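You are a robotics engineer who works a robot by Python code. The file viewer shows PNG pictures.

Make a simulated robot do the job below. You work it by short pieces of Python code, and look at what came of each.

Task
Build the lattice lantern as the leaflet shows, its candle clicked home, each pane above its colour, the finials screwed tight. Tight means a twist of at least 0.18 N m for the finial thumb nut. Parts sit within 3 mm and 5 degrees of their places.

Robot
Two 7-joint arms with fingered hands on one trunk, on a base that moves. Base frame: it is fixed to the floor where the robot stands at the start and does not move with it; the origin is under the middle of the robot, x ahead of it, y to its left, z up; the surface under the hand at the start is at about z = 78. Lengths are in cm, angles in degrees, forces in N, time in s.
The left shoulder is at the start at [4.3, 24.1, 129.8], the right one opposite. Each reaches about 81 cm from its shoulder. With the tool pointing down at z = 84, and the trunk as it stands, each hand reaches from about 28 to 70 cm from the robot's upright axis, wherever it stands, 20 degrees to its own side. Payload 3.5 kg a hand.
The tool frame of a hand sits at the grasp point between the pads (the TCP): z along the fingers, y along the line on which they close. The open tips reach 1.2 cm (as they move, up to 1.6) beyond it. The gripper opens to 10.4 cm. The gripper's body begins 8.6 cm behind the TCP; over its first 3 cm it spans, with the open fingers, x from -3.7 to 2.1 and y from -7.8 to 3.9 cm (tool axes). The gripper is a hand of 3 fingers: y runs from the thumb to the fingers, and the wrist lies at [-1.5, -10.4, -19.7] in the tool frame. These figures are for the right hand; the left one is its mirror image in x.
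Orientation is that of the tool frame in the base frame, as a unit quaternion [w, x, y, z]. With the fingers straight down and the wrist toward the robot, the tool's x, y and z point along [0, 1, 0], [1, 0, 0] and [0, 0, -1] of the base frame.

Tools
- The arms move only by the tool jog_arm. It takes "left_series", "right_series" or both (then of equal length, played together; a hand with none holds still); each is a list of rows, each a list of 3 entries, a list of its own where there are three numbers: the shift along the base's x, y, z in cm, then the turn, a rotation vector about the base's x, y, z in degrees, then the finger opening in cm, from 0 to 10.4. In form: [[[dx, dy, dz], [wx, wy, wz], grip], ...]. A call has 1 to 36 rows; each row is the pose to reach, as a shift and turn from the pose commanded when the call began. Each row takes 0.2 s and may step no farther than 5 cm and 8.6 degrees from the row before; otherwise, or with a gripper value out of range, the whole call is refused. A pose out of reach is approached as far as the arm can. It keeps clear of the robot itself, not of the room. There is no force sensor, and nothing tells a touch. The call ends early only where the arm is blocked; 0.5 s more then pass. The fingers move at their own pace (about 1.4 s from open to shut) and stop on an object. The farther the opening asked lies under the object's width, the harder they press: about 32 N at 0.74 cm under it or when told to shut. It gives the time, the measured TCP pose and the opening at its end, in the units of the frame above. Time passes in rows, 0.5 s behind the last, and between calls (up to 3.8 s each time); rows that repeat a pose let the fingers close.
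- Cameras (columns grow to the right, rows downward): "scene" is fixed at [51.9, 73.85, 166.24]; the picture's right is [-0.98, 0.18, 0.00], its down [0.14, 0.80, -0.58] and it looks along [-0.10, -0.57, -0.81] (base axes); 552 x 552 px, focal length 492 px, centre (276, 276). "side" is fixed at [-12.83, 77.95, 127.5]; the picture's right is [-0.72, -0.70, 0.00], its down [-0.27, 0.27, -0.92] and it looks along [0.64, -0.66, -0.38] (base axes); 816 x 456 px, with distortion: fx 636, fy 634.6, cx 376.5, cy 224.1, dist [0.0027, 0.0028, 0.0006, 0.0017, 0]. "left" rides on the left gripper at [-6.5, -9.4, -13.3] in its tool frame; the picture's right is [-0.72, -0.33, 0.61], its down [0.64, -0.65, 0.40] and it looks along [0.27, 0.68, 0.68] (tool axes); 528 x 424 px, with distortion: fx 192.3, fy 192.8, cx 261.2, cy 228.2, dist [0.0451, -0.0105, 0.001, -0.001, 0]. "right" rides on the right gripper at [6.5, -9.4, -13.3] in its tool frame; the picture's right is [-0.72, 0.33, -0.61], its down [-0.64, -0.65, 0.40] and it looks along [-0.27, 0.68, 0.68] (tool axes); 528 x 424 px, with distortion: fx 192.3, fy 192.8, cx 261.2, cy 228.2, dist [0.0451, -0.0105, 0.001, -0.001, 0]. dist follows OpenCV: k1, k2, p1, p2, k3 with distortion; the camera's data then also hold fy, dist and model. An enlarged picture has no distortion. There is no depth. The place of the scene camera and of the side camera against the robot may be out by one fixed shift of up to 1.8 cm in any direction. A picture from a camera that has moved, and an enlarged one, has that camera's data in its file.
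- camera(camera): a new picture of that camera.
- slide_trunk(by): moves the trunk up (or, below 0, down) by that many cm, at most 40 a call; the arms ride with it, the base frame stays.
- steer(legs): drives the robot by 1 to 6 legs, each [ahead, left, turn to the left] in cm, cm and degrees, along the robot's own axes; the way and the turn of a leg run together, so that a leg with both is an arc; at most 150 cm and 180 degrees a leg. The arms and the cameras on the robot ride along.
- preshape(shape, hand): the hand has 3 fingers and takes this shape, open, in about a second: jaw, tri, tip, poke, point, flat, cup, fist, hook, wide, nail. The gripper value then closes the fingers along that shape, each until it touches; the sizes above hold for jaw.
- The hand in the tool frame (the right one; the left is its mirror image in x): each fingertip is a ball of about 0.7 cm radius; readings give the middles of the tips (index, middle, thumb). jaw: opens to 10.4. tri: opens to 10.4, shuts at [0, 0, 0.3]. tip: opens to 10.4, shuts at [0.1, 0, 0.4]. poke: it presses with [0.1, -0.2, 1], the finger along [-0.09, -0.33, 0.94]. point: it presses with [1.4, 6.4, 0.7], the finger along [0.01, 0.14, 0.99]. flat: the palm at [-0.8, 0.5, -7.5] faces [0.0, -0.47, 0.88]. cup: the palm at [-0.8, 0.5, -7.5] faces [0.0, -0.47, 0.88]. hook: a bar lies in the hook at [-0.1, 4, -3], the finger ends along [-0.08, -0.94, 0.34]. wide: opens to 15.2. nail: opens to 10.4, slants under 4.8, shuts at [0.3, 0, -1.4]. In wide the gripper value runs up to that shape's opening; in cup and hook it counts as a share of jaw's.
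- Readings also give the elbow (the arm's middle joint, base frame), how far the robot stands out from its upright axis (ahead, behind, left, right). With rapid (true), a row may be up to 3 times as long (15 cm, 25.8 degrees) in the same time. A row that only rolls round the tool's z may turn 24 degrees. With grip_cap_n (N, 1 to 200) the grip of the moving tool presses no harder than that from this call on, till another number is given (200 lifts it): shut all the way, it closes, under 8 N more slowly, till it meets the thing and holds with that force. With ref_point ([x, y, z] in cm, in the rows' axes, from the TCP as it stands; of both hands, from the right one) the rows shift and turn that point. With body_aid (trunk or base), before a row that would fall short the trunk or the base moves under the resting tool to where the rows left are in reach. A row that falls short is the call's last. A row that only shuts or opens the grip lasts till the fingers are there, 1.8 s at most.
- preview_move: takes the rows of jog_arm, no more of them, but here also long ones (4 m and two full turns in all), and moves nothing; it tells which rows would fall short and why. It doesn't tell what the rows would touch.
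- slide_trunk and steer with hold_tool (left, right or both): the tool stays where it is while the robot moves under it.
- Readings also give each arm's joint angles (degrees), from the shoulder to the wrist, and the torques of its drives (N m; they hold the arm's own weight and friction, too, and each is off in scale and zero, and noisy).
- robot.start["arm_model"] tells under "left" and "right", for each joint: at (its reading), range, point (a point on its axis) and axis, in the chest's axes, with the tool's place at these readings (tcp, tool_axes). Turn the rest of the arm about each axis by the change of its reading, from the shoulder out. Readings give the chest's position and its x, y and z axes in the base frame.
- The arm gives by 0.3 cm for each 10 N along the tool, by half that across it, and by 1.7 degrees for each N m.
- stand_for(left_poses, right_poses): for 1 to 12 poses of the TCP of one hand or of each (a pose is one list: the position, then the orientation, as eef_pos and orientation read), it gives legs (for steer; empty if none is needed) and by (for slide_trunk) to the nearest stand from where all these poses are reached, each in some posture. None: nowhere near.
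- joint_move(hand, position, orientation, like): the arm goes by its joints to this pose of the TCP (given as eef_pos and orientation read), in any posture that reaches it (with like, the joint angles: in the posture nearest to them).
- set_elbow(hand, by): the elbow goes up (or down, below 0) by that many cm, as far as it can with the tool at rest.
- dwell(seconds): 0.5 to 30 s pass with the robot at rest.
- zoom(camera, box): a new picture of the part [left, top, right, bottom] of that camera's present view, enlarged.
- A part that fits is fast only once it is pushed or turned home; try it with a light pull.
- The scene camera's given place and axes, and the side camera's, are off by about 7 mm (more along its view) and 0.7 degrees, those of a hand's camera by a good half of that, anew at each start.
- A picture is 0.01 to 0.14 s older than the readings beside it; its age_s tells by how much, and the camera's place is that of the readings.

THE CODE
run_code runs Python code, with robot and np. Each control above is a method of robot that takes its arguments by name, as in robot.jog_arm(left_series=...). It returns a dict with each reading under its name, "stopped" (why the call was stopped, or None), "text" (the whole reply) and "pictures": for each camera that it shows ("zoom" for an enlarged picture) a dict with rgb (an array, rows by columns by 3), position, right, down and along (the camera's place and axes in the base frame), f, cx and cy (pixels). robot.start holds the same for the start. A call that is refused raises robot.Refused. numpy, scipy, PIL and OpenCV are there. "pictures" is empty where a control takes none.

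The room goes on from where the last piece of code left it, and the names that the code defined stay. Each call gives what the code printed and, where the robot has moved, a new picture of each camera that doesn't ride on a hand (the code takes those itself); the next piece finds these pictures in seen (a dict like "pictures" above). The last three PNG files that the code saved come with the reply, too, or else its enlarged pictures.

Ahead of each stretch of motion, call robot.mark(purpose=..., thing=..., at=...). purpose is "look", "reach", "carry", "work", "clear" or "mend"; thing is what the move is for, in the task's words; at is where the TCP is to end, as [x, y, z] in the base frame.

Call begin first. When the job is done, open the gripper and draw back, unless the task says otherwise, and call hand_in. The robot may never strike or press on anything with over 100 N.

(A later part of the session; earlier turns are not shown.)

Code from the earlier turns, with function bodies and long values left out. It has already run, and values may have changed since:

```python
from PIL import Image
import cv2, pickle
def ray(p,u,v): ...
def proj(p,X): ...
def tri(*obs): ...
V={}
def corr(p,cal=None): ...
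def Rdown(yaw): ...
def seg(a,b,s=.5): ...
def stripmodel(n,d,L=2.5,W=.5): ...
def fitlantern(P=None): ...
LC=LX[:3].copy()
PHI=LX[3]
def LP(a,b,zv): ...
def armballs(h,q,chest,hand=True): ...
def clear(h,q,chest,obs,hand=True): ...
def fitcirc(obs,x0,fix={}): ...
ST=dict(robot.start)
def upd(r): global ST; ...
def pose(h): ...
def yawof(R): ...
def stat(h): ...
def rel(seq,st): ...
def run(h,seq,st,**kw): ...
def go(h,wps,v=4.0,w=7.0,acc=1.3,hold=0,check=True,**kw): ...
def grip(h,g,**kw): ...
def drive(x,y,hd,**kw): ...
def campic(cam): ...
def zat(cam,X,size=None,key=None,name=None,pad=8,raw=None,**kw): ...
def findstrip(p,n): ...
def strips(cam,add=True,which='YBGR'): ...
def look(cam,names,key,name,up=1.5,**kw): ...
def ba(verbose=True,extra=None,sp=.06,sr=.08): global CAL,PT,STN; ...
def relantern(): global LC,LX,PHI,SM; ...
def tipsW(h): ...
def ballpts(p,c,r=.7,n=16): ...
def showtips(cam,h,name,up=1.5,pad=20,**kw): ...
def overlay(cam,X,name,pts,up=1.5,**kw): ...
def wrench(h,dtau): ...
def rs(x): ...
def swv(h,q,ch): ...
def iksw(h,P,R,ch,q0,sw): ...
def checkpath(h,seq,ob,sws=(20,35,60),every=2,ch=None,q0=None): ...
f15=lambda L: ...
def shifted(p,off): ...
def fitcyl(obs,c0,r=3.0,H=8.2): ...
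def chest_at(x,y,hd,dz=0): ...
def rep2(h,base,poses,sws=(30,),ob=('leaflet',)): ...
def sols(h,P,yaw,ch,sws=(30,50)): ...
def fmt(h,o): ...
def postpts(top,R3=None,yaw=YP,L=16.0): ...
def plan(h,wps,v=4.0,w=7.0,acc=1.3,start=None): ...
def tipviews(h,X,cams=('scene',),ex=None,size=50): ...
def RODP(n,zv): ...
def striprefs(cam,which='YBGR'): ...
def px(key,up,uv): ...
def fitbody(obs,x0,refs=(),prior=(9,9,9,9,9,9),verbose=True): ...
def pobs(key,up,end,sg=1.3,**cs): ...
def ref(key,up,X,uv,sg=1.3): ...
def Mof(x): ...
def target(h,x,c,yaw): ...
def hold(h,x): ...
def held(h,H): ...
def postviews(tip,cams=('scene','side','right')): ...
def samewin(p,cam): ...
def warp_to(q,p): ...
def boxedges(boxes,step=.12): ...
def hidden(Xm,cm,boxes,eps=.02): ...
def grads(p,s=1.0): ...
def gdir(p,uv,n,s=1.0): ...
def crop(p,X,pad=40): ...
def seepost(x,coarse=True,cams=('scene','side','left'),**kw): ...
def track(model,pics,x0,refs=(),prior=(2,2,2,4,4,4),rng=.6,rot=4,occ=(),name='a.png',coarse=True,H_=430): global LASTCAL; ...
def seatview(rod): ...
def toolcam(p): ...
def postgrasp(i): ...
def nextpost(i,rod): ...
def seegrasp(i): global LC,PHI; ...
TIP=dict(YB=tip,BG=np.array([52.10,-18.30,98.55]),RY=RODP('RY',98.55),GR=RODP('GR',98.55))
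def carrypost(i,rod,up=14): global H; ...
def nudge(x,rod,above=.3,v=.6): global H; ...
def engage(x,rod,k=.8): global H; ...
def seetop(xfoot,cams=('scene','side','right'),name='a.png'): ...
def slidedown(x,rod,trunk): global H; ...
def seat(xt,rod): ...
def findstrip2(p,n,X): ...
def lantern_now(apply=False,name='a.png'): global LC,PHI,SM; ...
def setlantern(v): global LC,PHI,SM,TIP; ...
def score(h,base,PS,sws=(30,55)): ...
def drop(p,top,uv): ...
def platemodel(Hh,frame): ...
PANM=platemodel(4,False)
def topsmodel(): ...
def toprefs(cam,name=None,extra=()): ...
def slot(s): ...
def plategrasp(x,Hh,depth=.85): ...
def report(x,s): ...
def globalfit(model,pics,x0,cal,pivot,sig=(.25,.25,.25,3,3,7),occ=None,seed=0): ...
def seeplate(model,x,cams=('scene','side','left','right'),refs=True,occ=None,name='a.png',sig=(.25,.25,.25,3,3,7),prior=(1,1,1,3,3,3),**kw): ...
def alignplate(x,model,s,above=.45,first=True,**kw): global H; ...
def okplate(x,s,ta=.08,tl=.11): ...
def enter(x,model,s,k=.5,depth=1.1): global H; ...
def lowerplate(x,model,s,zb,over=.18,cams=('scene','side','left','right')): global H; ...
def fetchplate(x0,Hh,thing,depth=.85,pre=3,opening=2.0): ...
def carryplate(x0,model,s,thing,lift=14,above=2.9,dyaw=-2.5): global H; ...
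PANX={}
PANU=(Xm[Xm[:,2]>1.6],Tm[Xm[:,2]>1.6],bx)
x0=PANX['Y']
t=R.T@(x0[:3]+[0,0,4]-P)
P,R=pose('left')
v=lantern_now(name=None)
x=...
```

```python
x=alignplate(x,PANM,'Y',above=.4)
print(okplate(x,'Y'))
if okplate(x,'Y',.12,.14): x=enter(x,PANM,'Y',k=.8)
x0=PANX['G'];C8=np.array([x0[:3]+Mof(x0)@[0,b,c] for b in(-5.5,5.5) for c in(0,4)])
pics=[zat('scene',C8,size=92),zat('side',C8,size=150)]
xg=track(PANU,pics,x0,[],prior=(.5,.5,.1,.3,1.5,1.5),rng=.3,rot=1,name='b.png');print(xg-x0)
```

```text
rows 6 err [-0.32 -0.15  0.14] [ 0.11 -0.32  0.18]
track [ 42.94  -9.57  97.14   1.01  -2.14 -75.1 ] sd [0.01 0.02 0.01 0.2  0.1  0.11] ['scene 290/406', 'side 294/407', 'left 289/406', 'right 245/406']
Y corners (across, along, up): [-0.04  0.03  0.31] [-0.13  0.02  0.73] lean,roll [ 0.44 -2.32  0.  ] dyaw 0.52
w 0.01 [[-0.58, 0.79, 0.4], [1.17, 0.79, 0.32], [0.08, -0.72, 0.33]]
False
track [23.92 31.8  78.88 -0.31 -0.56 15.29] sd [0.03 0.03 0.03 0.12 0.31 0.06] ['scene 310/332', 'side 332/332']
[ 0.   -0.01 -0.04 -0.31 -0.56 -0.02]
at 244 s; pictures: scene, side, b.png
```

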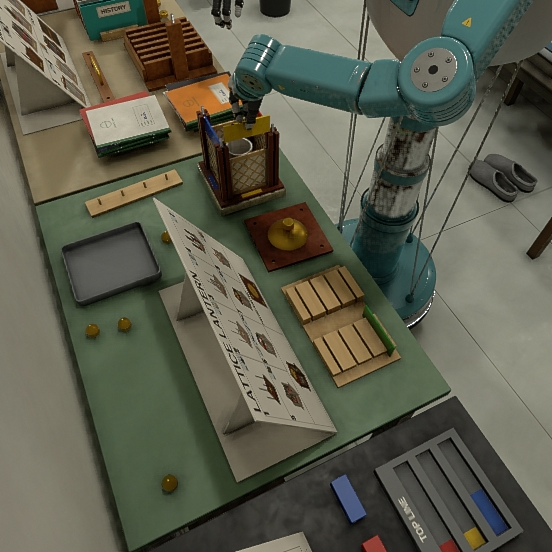

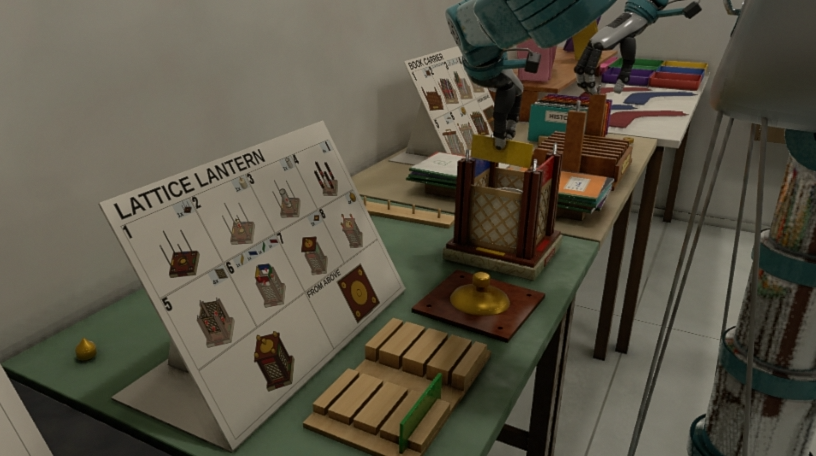

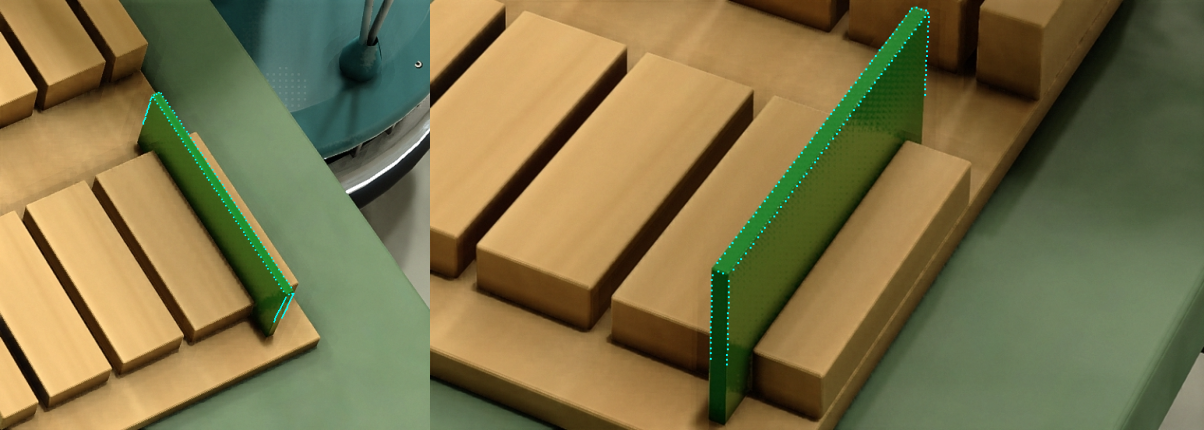

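```python
x=alignplate(x,PANM,'Y',above=.22,first=False)
print(okplate(x,'Y'))
if okplate(x,'Y',.13,.14): x=enter(x,PANM,'Y',k=.9)
import os,time;print([(f,round(time.time()-os.path.getmtime(f),1)) for f in os.listdir('.') if f.endswith('.png')][:20])
```

```text
rows 5 err [0.22 0.13 0.03] [0.12 0.04 0.03]
track [ 42.96  -9.66  96.88  -0.25  -0.11 -75.51] sd [0.01 0.02 0.01 0.2  0.1  0.1 ] ['scene 290/406', 'side 276/407', 'left 286/406', 'right 241/406']
Y corners (across, along, up): [0.02 0.02 0.26] [0.   0.02 0.27] lean,roll [-0.27 -0.05  0.  ] dyaw 0.12
w 0.01 [[-0.58, 0.79, 0.4], [1.17, 0.79, 0.32], [0.08, -0.72, 0.33]]
True
rows 3 err [0.03 0.   0.07] [0. 0. 0.]
F [ 0.09 -0.26 -0.65]
track [ 43.04  -9.63  95.67  -0.71  -0.14 -75.56] sd [0.01 0.02 0.01 0.22 0.11 0.11] ['scene 283/372', 'side 258/367', 'left 224/381', 'right 214/372']
Y corners (across, along, up): [ 0.01  0.11 -0.94] [-0.    0.11 -0.95] lean,roll [-0.72  0.05  0.  ] dyaw 0.06
slip 0.07988961447540532
[('a.png', 0.0), ('c.png', 643.4), ('b.png', 86.2)]
at 246 s; pictures: scene, side
```

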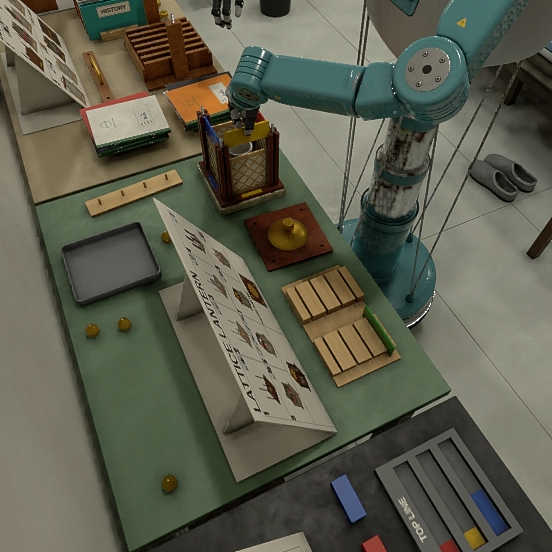

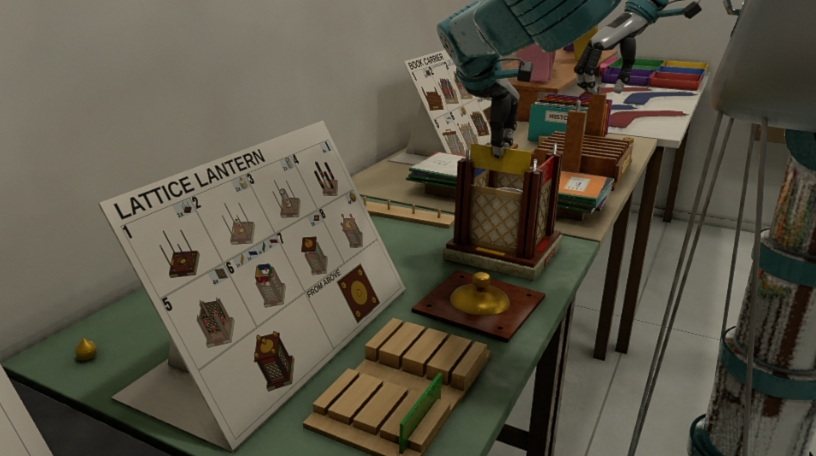

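```python
x=lowerplate(x,PANM,'Y',92.43,over=.12)
im=Image.open('a.png');print(im.size);im.resize((1600,int(im.size[1]*1600/im.size[0]))).save('a.png')
```

```text
rows 4 err [-0.05 -0.11  0.16] [-0.26 -0.08 -0.17]
F [-0.33 -0.53  4.44]
track [ 42.98  -9.7   92.43   0.49  -0.51 -75.31] sd [0.02 0.02 0.01 0.19 0.13 0.16] ['scene 197/235', 'side 133/224', 'left 164/241', 'right 131/228']
bottom z 92.43 want 92.43 by arm 92.47
(2351, 430)
at 247 s; pictures: scene, side, a.png
```

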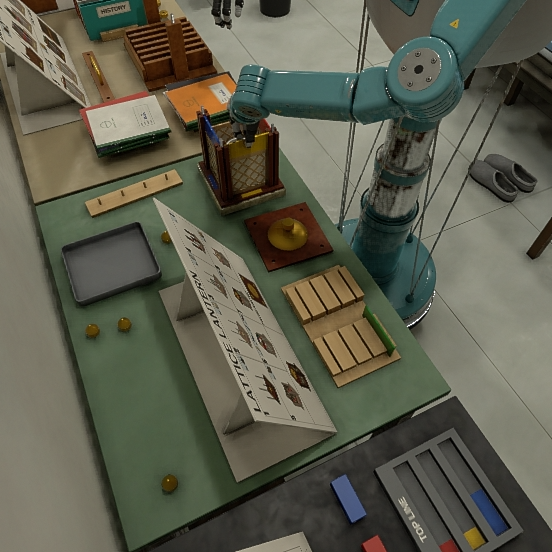

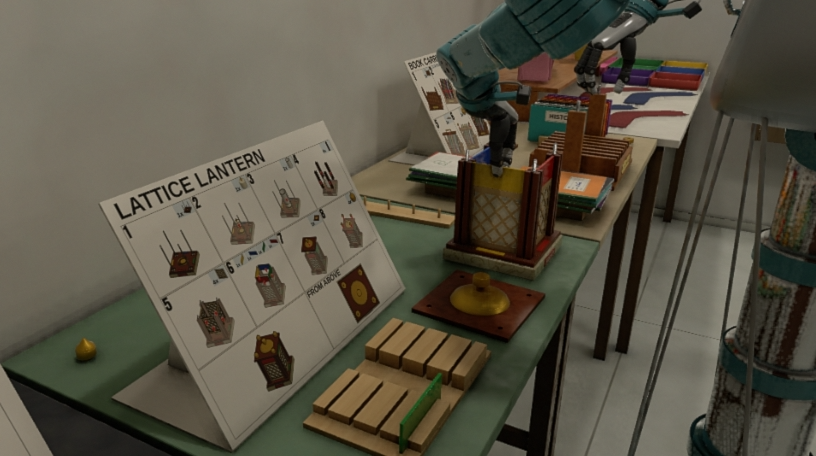

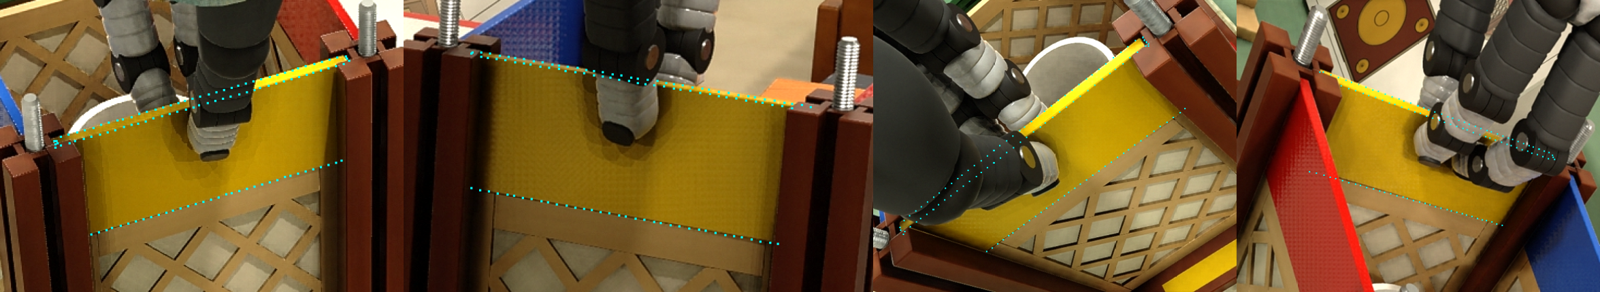

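```python
def fit16(name='a.png'):
    im=Image.open(name)
    if im.size[0]>1700: im.resize((1700,int(im.size[1]*1700/im.size[0]))).save(name)
def fetchplate2(x0,Hh,thing):
    try: fetchplate(x0,Hh,thing,pre=0)
    except RuntimeError as e:
        if str(e)!='off': raise
        P,R=pose('left');t=R.T@(x0[:3]+[0,0,Hh]-P)
        go('left',[dict(P=P+R@[0,(t[1]+.15)*.7,0],v=.4)])
        grip('left',0,grip_cap_n=5);print('w',ST['left_width'],ST['left_fingertips'])
fetchplate2(PANX['G'],4,'green pane')
v=lantern_now(name=None)
if np.abs(v-[*LC[:2],PHI]).max()<.15:
    x=carryplate(PANX['G'],PANM,'G','green pane',lift=10,dyaw=0);fit16()
```

```text
rows 24 err [-0.08  0.19 -0.32] [-0.07 -0.09 -0.1 ]
plate top in tool [-0.11 -0.12 -0.82]
w 0.01 [[-0.62, 0.72, 0.47], [1.01, 0.67, 0.35], [0.03, -0.86, 0.43]]
lantern [ 44.38 -15.28  13.87] moved [-0.    0.   -0.01] ['Y', 'B'] 0.02
rows 22 err [ 0.02 -0.26  0.11] [ 0.19 -0.21  0.13]
left t 259.5 P [ 45.83 -21.26 102.86] yaw -76.22 ztilt [0.23 0.03] w 0.01 elbow [25.38, 9.5, 126.95] 
   q [51.9, 13.6, -71.2, 70.9, 71.0, -51.9, -32.7] tau [10.44, -1.14, 3.57, 3.24, 0.41, 0.54, 0.07] 
   tips [[-0.58, 0.56, 0.43], [1.08, 0.81, 0.4], [-0.06, -0.75, 0.29]] chest [0.63, -19.99, 144.94] base [0.11, -19.95, 1.8]
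track [ 45.66 -21.07  99.73   2.58  -0.48 -79.37] sd [0.01 0.02 0.01 0.2  0.09 0.1 ] ['scene 321/407', 'side 275/407', 'left 292/406', 'right 221/406']
G corners (across, along, up): [-0.12 -0.07  3.02] [ 0.44 -0.09  3.19] lean,roll [ 2.39 -1.08  0.  ] dyaw -3.12
at 259 s; pictures: scene, side, a.png
```

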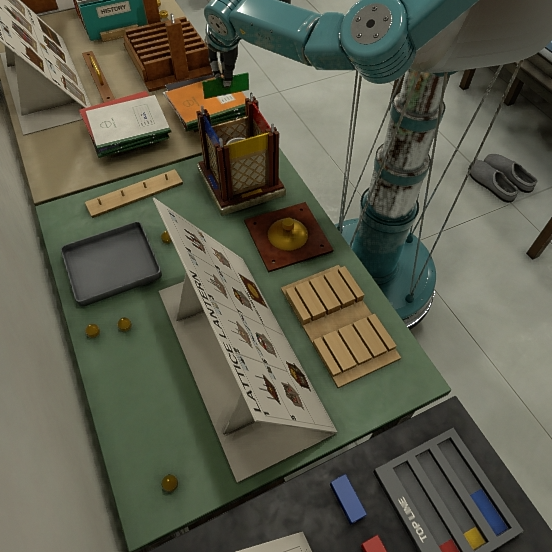

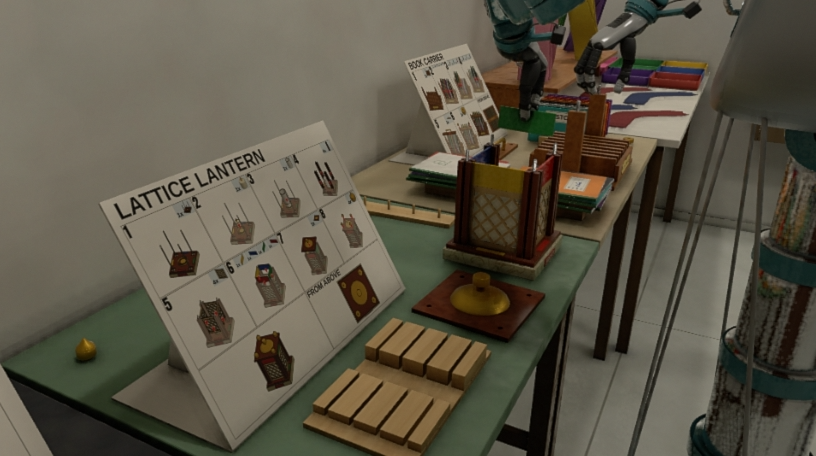

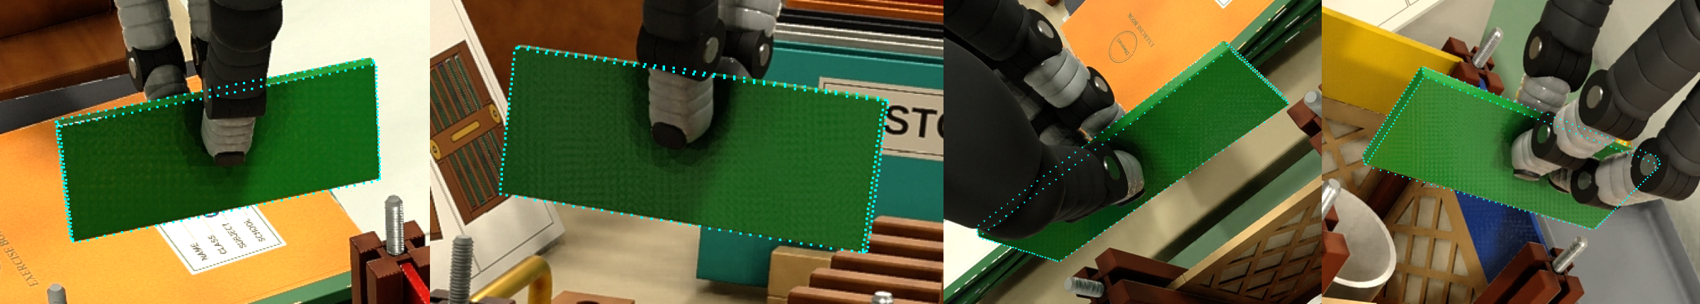

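```python
x=alignplate(x,PANM,'G',above=.4)
print(okplate(x,'G'))
if okplate(x,'G',.12,.14): x=enter(x,PANM,'G',k=.8)
fit16()
```

```text
rows 7 err [-0.19  0.36  0.02] [ 0.08  0.21 -0.  ]
track [ 45.61 -20.72  97.26  -0.56   1.03 -75.74] sd [0.01 0.02 0.01 0.2  0.1  0.1 ] ['scene 326/406', 'side 267/407', 'left 283/406', 'right 233/406']
G corners (across, along, up): [-0.15 -0.04  0.74] [-0.24 -0.04  0.53] lean,roll [-0.29  1.14  0.  ] dyaw 0.51
w 0.01 [[-0.58, 0.56, 0.43], [1.08, 0.81, 0.4], [-0.06, -0.75, 0.29]]
False
at 261 s; pictures: scene, side, a.png
```

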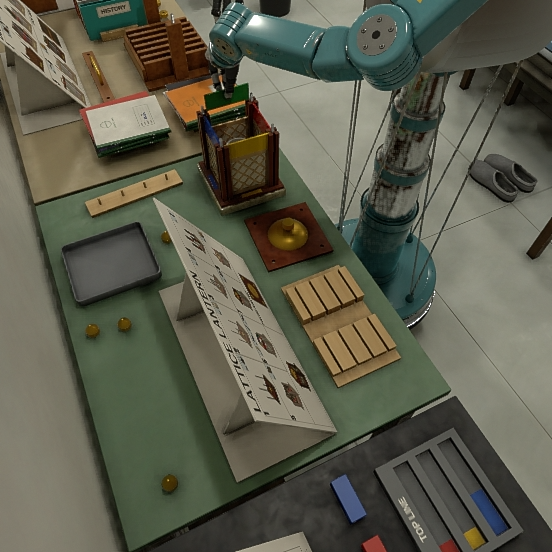

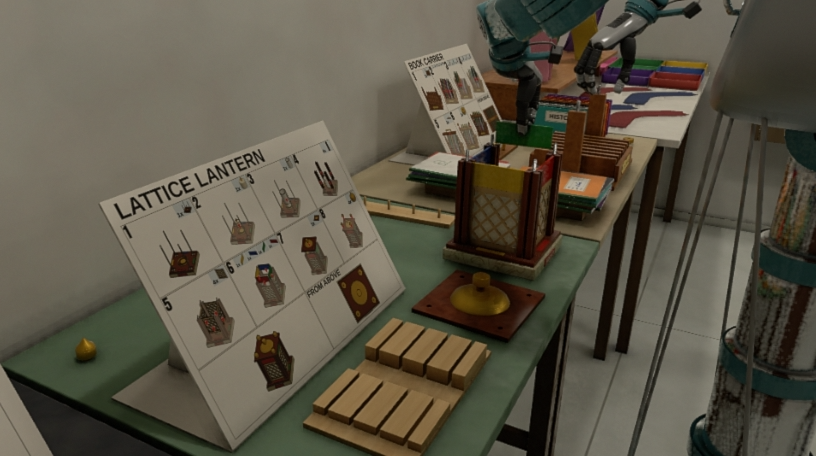

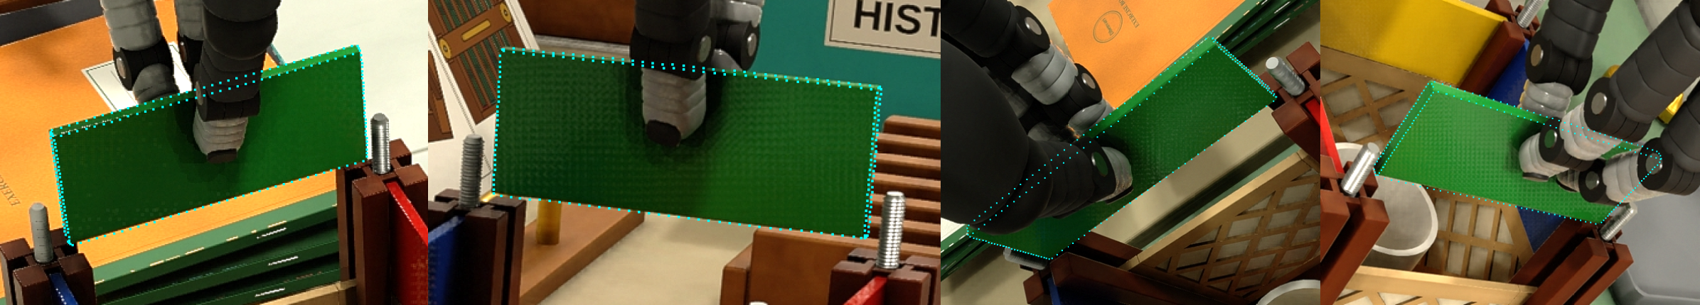

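```python
x=alignplate(x,PANM,'G',above=.22,first=False)
print(okplate(x,'G'))
if okplate(x,'G',.13,.14): x=enter(x,PANM,'G',k=.9)
fit16()
```

```text
rows 4 err [ 0.19 -0.07  0.04] [-0.11  0.4  -0.06]
track [ 45.75 -20.85  96.81   0.3    0.37 -76.56] sd [0.01 0.02 0.01 0.2  0.1  0.1 ] ['scene 311/406', 'side 263/407', 'left 270/406', 'right 219/406']
G corners (across, along, up): [-0.06  0.07  0.22] [-0.01  0.07  0.17] lean,roll [0.38 0.29 0.  ] dyaw -0.31
w 0.01 [[-0.58, 0.56, 0.43], [1.08, 0.81, 0.4], [-0.06, -0.75, 0.29]]
True
rows 3 err [-0.03 -0.06  0.11] [-0.24  0.08  0.11]
F [ 0.48 -0.   -0.48]
track [ 45.72 -20.89  95.61  -0.04   0.28 -76.21] sd [0.01 0.02 0.01 0.22 0.11 0.11] ['scene 272/368', 'side 236/363', 'left 252/378', 'right 193/369']
G corners (across, along, up): [ 0.    0.02 -0.98] [-0.01  0.02 -1.03] lean,roll [0.03 0.28 0.  ] dyaw 0.04
slip -0.019252515978678275
at 263 s; pictures: scene, side, a.png
```

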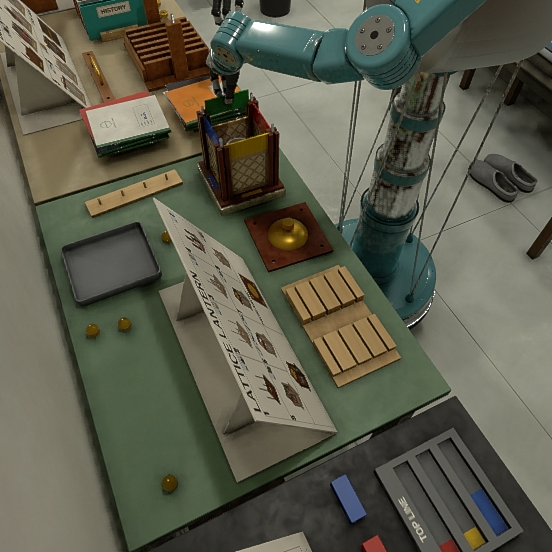

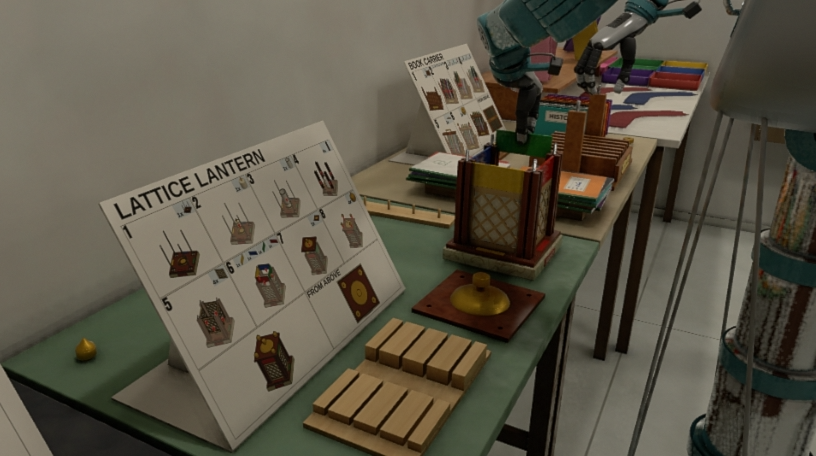

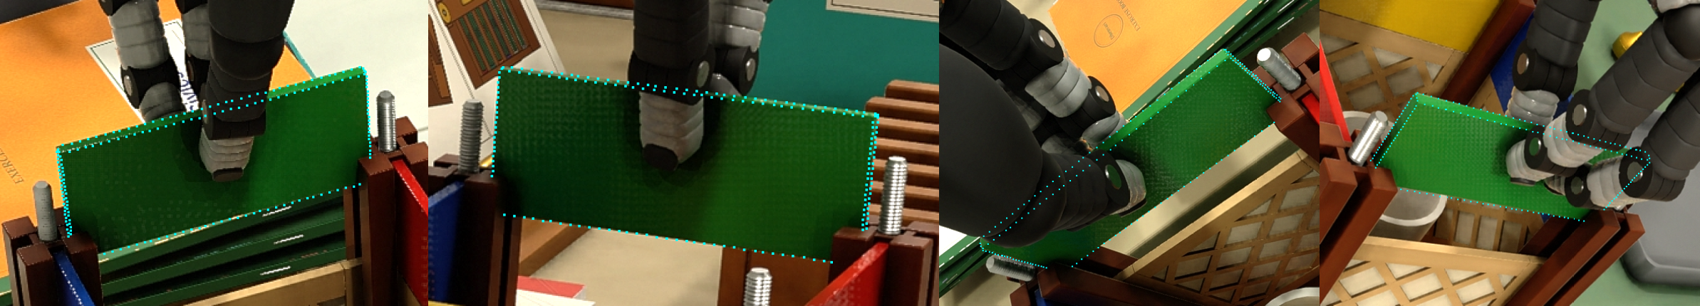

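```python
x=lowerplate(x,PANM,'G',92.43,over=.12);fit16()
RC=np.mean([PT['rh%d'%i] for i in range(4)],0);print(RC,[PT['rh%d'%i] for i in range(4)],[PT['rc%d'%i] for i in range(4)],PT['knob'])
p1=zat('side',RC+[0,0,1.5],size=145,name='b.png',key='roofside',up=1.5)
p2=zat('scene',RC+[0,0,1],size=100,name='c.png',key='roofscene',up=1.5)
```

```text
rows 4 err [0.   0.14 0.24] [ 0.41 -0.47  0.05]
F [-0.5   1.07  4.18]
track [ 45.72 -20.96  92.45   0.08  -0.38 -76.05] sd [0.02 0.01 0.01 0.19 0.13 0.15] ['scene 197/234', 'side 87/222', 'left 150/238', 'right 147/229']
bottom z 92.45 want 92.43 by arm 92.55
[36.2   3.36 78.91] [array([43.08, -1.18, 78.92]), array([31.66, -3.52, 78.9 ]), array([29.33,  7.91, 78.91]), array([40.74, 10.23, 78.91])] [array([45.41, -2.69, 78.9 ]), array([30.13, -5.85, 78.9 ]), array([27.  ,  9.42, 78.9 ]), array([42.34, 12.55, 78.9 ])] [36.22  3.33 83.29]
at 264 s; pictures: scene, side, a.png, b.png, c.png
```

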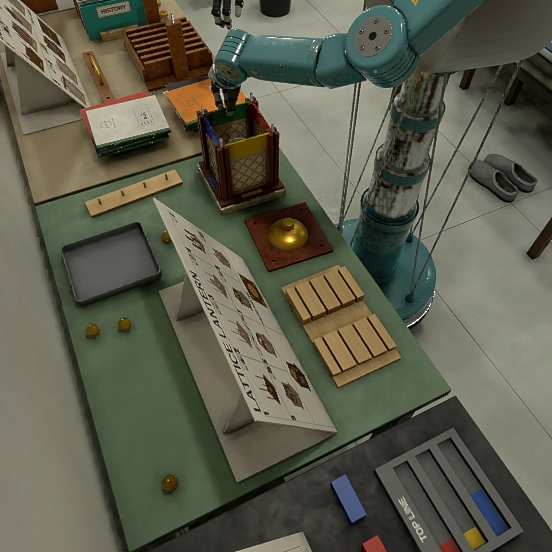

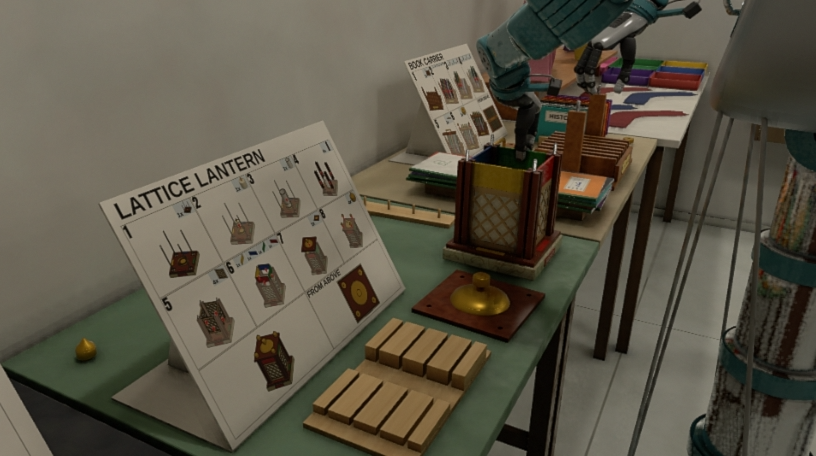

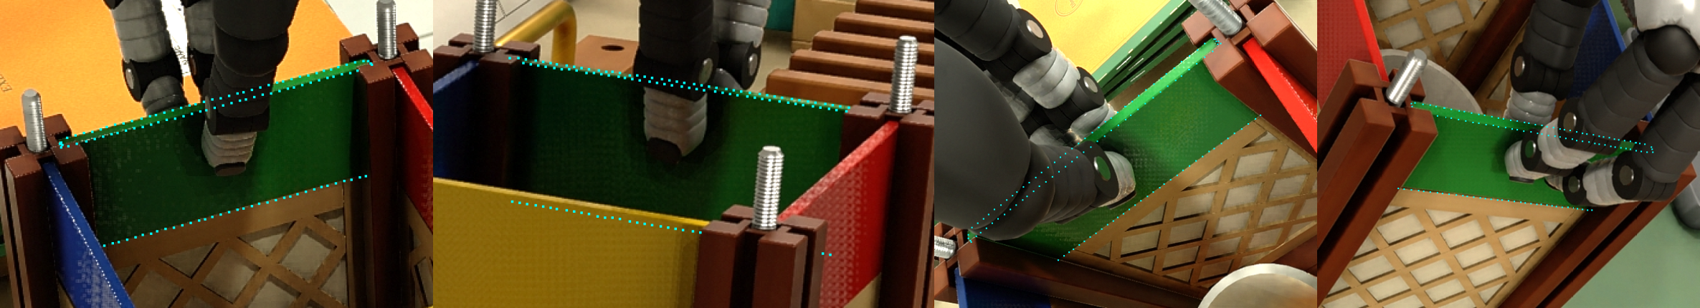

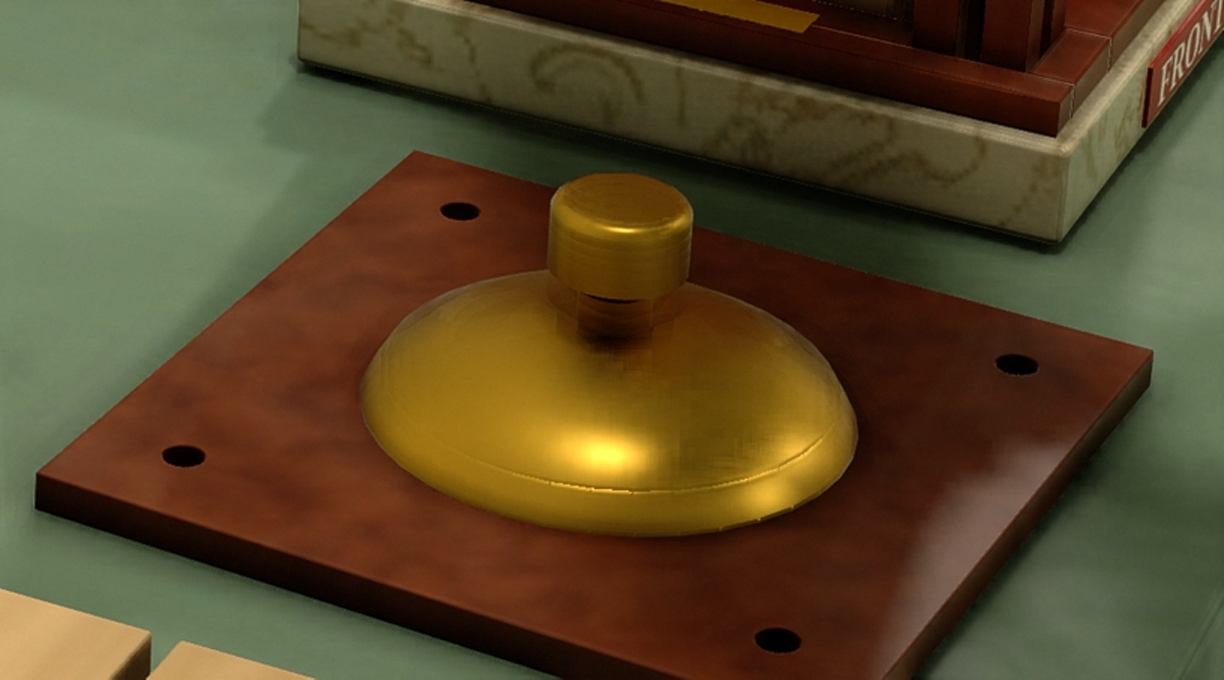

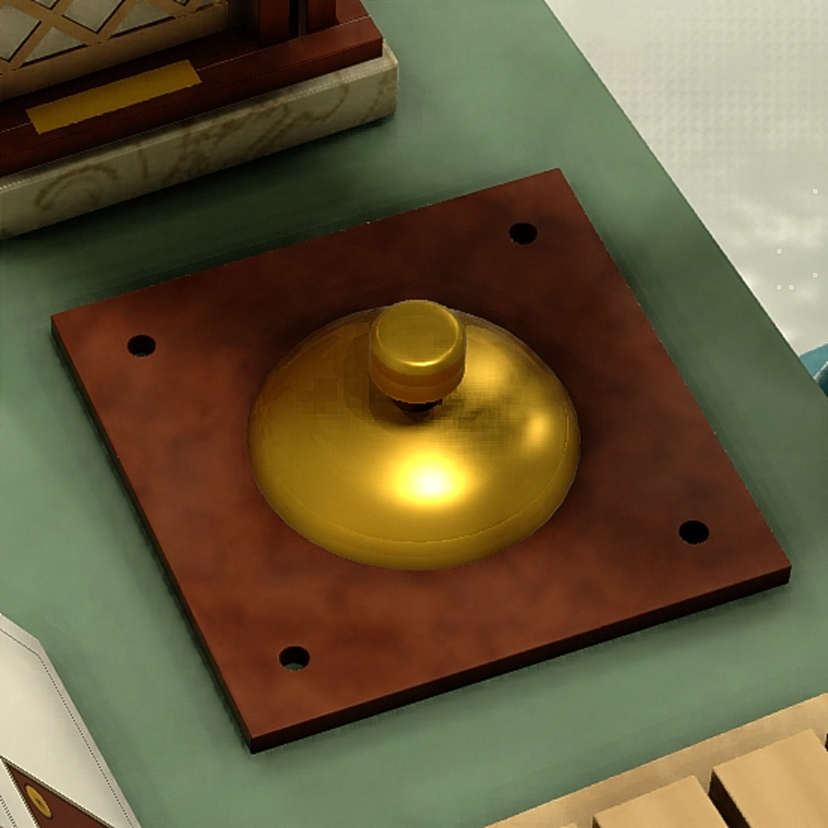

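```python
ps,pc=corr(V['roofside']),corr(V['roofscene'])
# corners and holes
S=f15([(414,151),(1153,351),(36,474),(36,508),(1153,384),(460,211),(1016,365),(184,456),(778,640)]);Cc=f15([(52,317),(559,169),(251,738),(253,753),(790,567),(790,581),(141,346),(523,233),(294,658),(694,532)])
for a,b,n in((0,0,'c0'),(1,1,'c1'),(2,2,'c3'),(3,3,'c3b'),(5,6,'h0'),(6,7,'h1'),(7,8,'h3'),(8,9,'h2')):
    print(n,*tri((ps,*S[a]),(pc,*Cc[b])))
def prof(p,c,uv):
    # closest approach of the pixel's ray to the upright axis through c
    o,d=ray(p,*uv);t=((c[:2]-o[:2])@d[:2])/(d[:2]@d[:2]);X=o+t*d;return np.linalg.norm(X[:2]-c[:2]).round(2),X[2].round(2)
K,_=tri((ps,*f15([(622,200)])[0]),(pc,*f15([(417,333)])[0]));print('knob top',K,_)
for uv in f15([(551,208),(693,218),(548,262),(690,272),(579,310),(654,315),(360,397),(858,430)]): print(prof(ps,K,uv))
def circ(c,r,z,n=40): a=np.arange(n)*2*np.pi/n;return np.c_[c[0]+r*np.cos(a),c[1]+r*np.sin(a),np.full(n,z)]
im=np.ascontiguousarray(cv2.resize(np.clip(np.asarray(V['roofside']['rgb'])*1.6,0,255).astype('uint8'),None,fx=2,fy=2))
for r,z in((1.3,83.05),(1.3,81.95),(.7,81.0),(4.5,78.85)):
    for q in proj(ps,circ(K,r,z)): cv2.circle(im,(int(q[0]*2+.5),int(q[1]*2+.5)),1,(0,255,255),-1)
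Image.fromarray(im[150:800,400:1250]).save('a.png')
```

```text
c0 [45.38 -2.62 78.97] [0.0, 0.0]
c1 [30.12 -5.82 78.89] [0.01, 0.01]
c3 [42.31 12.57 78.9 ] [0.02, 0.02]
c3b [42.27 12.58 78.21] [0.02, 0.02]
h0 [43.08 -1.15 78.95] [0.0, 0.0]
h1 [31.68 -3.51 78.91] [0.01, 0.01]
h3 [40.76 10.22 78.93] [0.01, 0.01]
h2 [29.34  7.88 78.9 ] [0.01, 0.01]
knob top [36.23  3.35 83.3 ] [0.01, 0.01]
(np.float64(1.27), np.float64(83.03))
(np.float64(1.31), np.float64(83.06))
(np.float64(1.26), np.float64(81.91))
(np.float64(1.33), np.float64(81.95))
(np.float64(0.64), np.float64(80.96))
(np.float64(0.74), np.float64(80.99))
(np.float64(4.59), np.float64(78.84))
(np.float64(4.61), np.float64(79.08))
at 264 s; pictures: a.png
```

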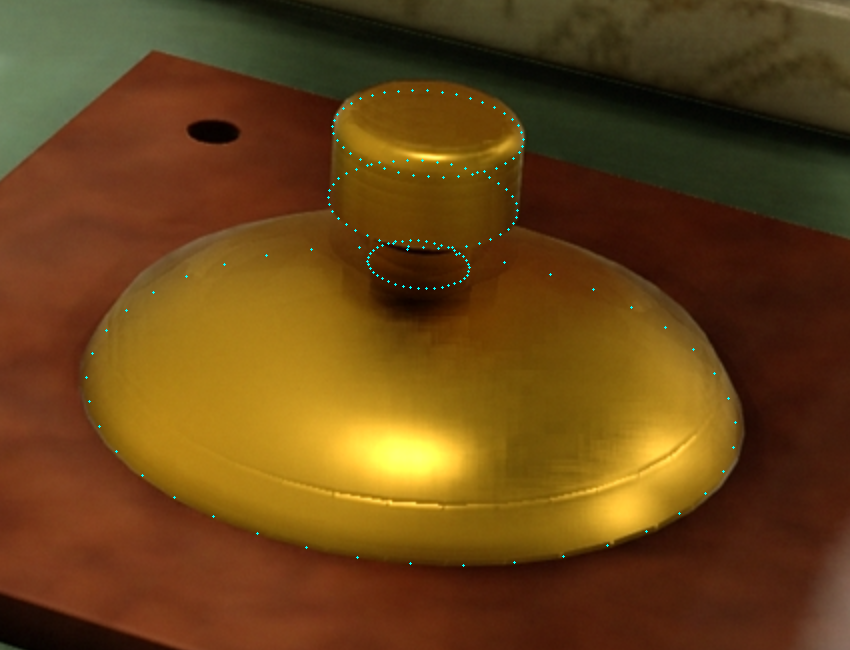

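```python
bxs=[([0,0,.35],np.array([7.8,7.8,.35]))]
Xm,Tm=boxedges(bxs);a=np.arange(28)*2*np.pi/28
for sx in(-5.8,5.8):
    for sy in(-5.8,5.8):
        T=np.c_[-np.sin(a),np.cos(a),0*a];T*=np.sign(T[np.arange(28),np.abs(T).argmax(1)])[:,None]
        Xm=np.vstack([Xm,np.c_[sx+.41*np.cos(a),sy+.41*np.sin(a),0*a+.7]]);Tm=np.vstack([Tm,T])
ROOFM=(Xm,Tm,bxs+[([0,0,1.5],np.array([3.2,3.2,.8])),([0,0,3.6],np.array([1.3,1.3,1.5]))])
XR=track(ROOFM,[V['roofscene'],V['roofside']],[36.21,3.36,78.22,0,0,11.45],[],rng=.3,rot=1,name='b.png')
P,R=pose('left');Rg=Rdown(-25);Pg=np.array([XR[0],XR[1],82.85])-Rg@[.15,-.1,0]
robot.mark(purpose='clear',thing='green pane',at=[P[0],P[1],102])
grip('left',2.0)
robot.mark(purpose='reach',thing='roof',at=Pg.tolist())
go('left',[dict(P=[P[0],P[1],102.8],r=2.2),dict(P=[Pg[0]+1.5,-2,103],R=Rdown(-40),g=4.4,r=4),dict(P=Pg+[0,0,9],R=Rg,r=4),dict(P=Pg+[0,0,2.5],r=1),dict(P=Pg,v=1.2)],hold=1)
stat('left');P,R=pose('left');print('knob in tool',R.T@([XR[0],XR[1],82.5]-P))
```

```text
track [36.21  3.38 78.22 -0.14 -0.21 11.48] sd [0.02 0.03 0.03 0.06 0.08 0.06] ['scene 397/455', 'side 400/450']
rows 17 err [0.07 0.01 0.03] [-0.35 -0.09 -0.16]
left t 272.5 P [36.31  3.21 82.88] yaw -25.16 ztilt [ 0.09 -0.35] w 4.24 elbow [9.0, 20.23, 120.35] 
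   q [14.8, 36.5, -59.2, 73.9, 19.4, -19.4, 26.1] tau [5.26, 4.64, 2.59, 3.41, -0.09, 0.51, 0.02] 
   tips [[-0.62, 2.93, 0.48], [1.15, 2.92, 0.44], [-0.03, -3.01, 0.31]] chest [0.63, -19.98, 144.91] base [0.11, -19.95, 1.8]
knob in tool [ 0.11 -0.16  0.38]
at 273 s; pictures: scene, side, b.png
```

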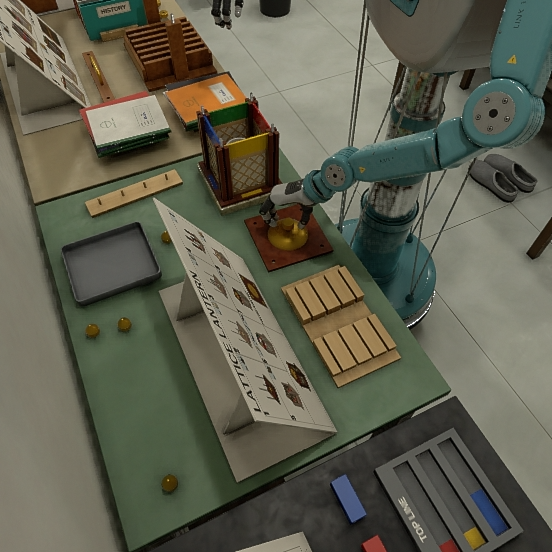

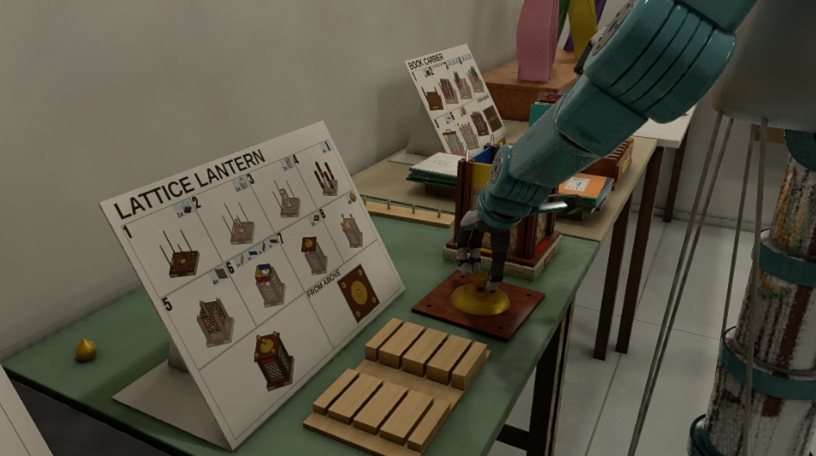

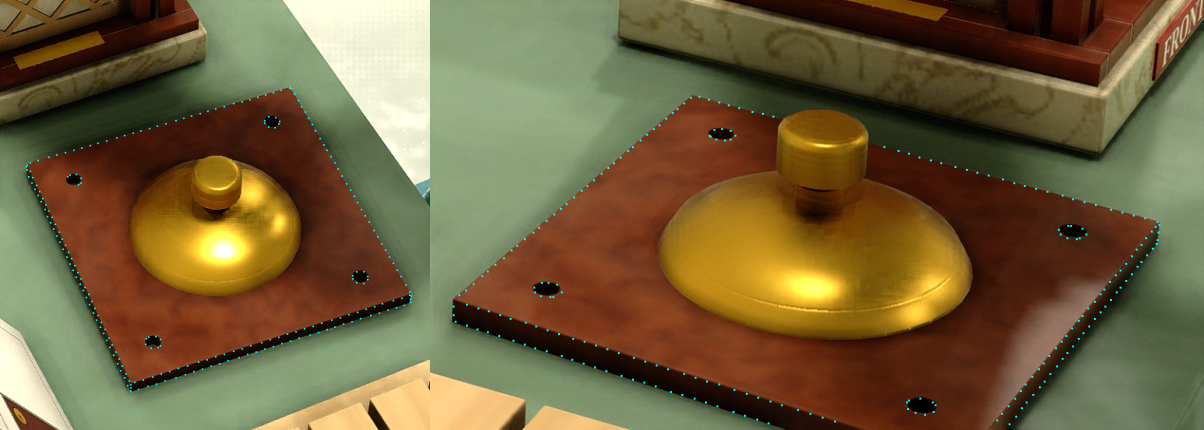

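```python
grip('left',0,grip_cap_n=10);stat('left')
K=np.array([XR[0],XR[1],82.6])
zat('side',K,size=136,name='a.png')
pts=np.vstack([circ(TIP[n],.3,98.45,12) for n in TIP])
p=overlay('scene',LC+[0,0,14],'b.png',pts,size=100)
zat('left',np.array([K+[3,3,3],K-[3,3,3],K+[3,-3,0],K+[-3,3,0]]),pad=10,name='c.png')
```

```text
left t 274.0 P [36.29  3.19 82.9 ] yaw -25.16 ztilt [-0.07 -0.32] w 1.92 elbow [9.0, 20.23, 120.35] 
   q [14.8, 36.5, -59.2, 74.0, 19.4, -19.5, 26.1] tau [5.47, 5.3, 2.72, 3.29, -0.13, 0.5, 0.01] 
   tips [[-0.59, 1.37, 0.4], [1.15, 1.56, 0.43], [0.0, -2.07, 0.24]] chest [0.62, -19.98, 144.91] base [0.11, -19.95, 1.8]
at 274 s; pictures: scene, side, a.png, b.png, c.png
```

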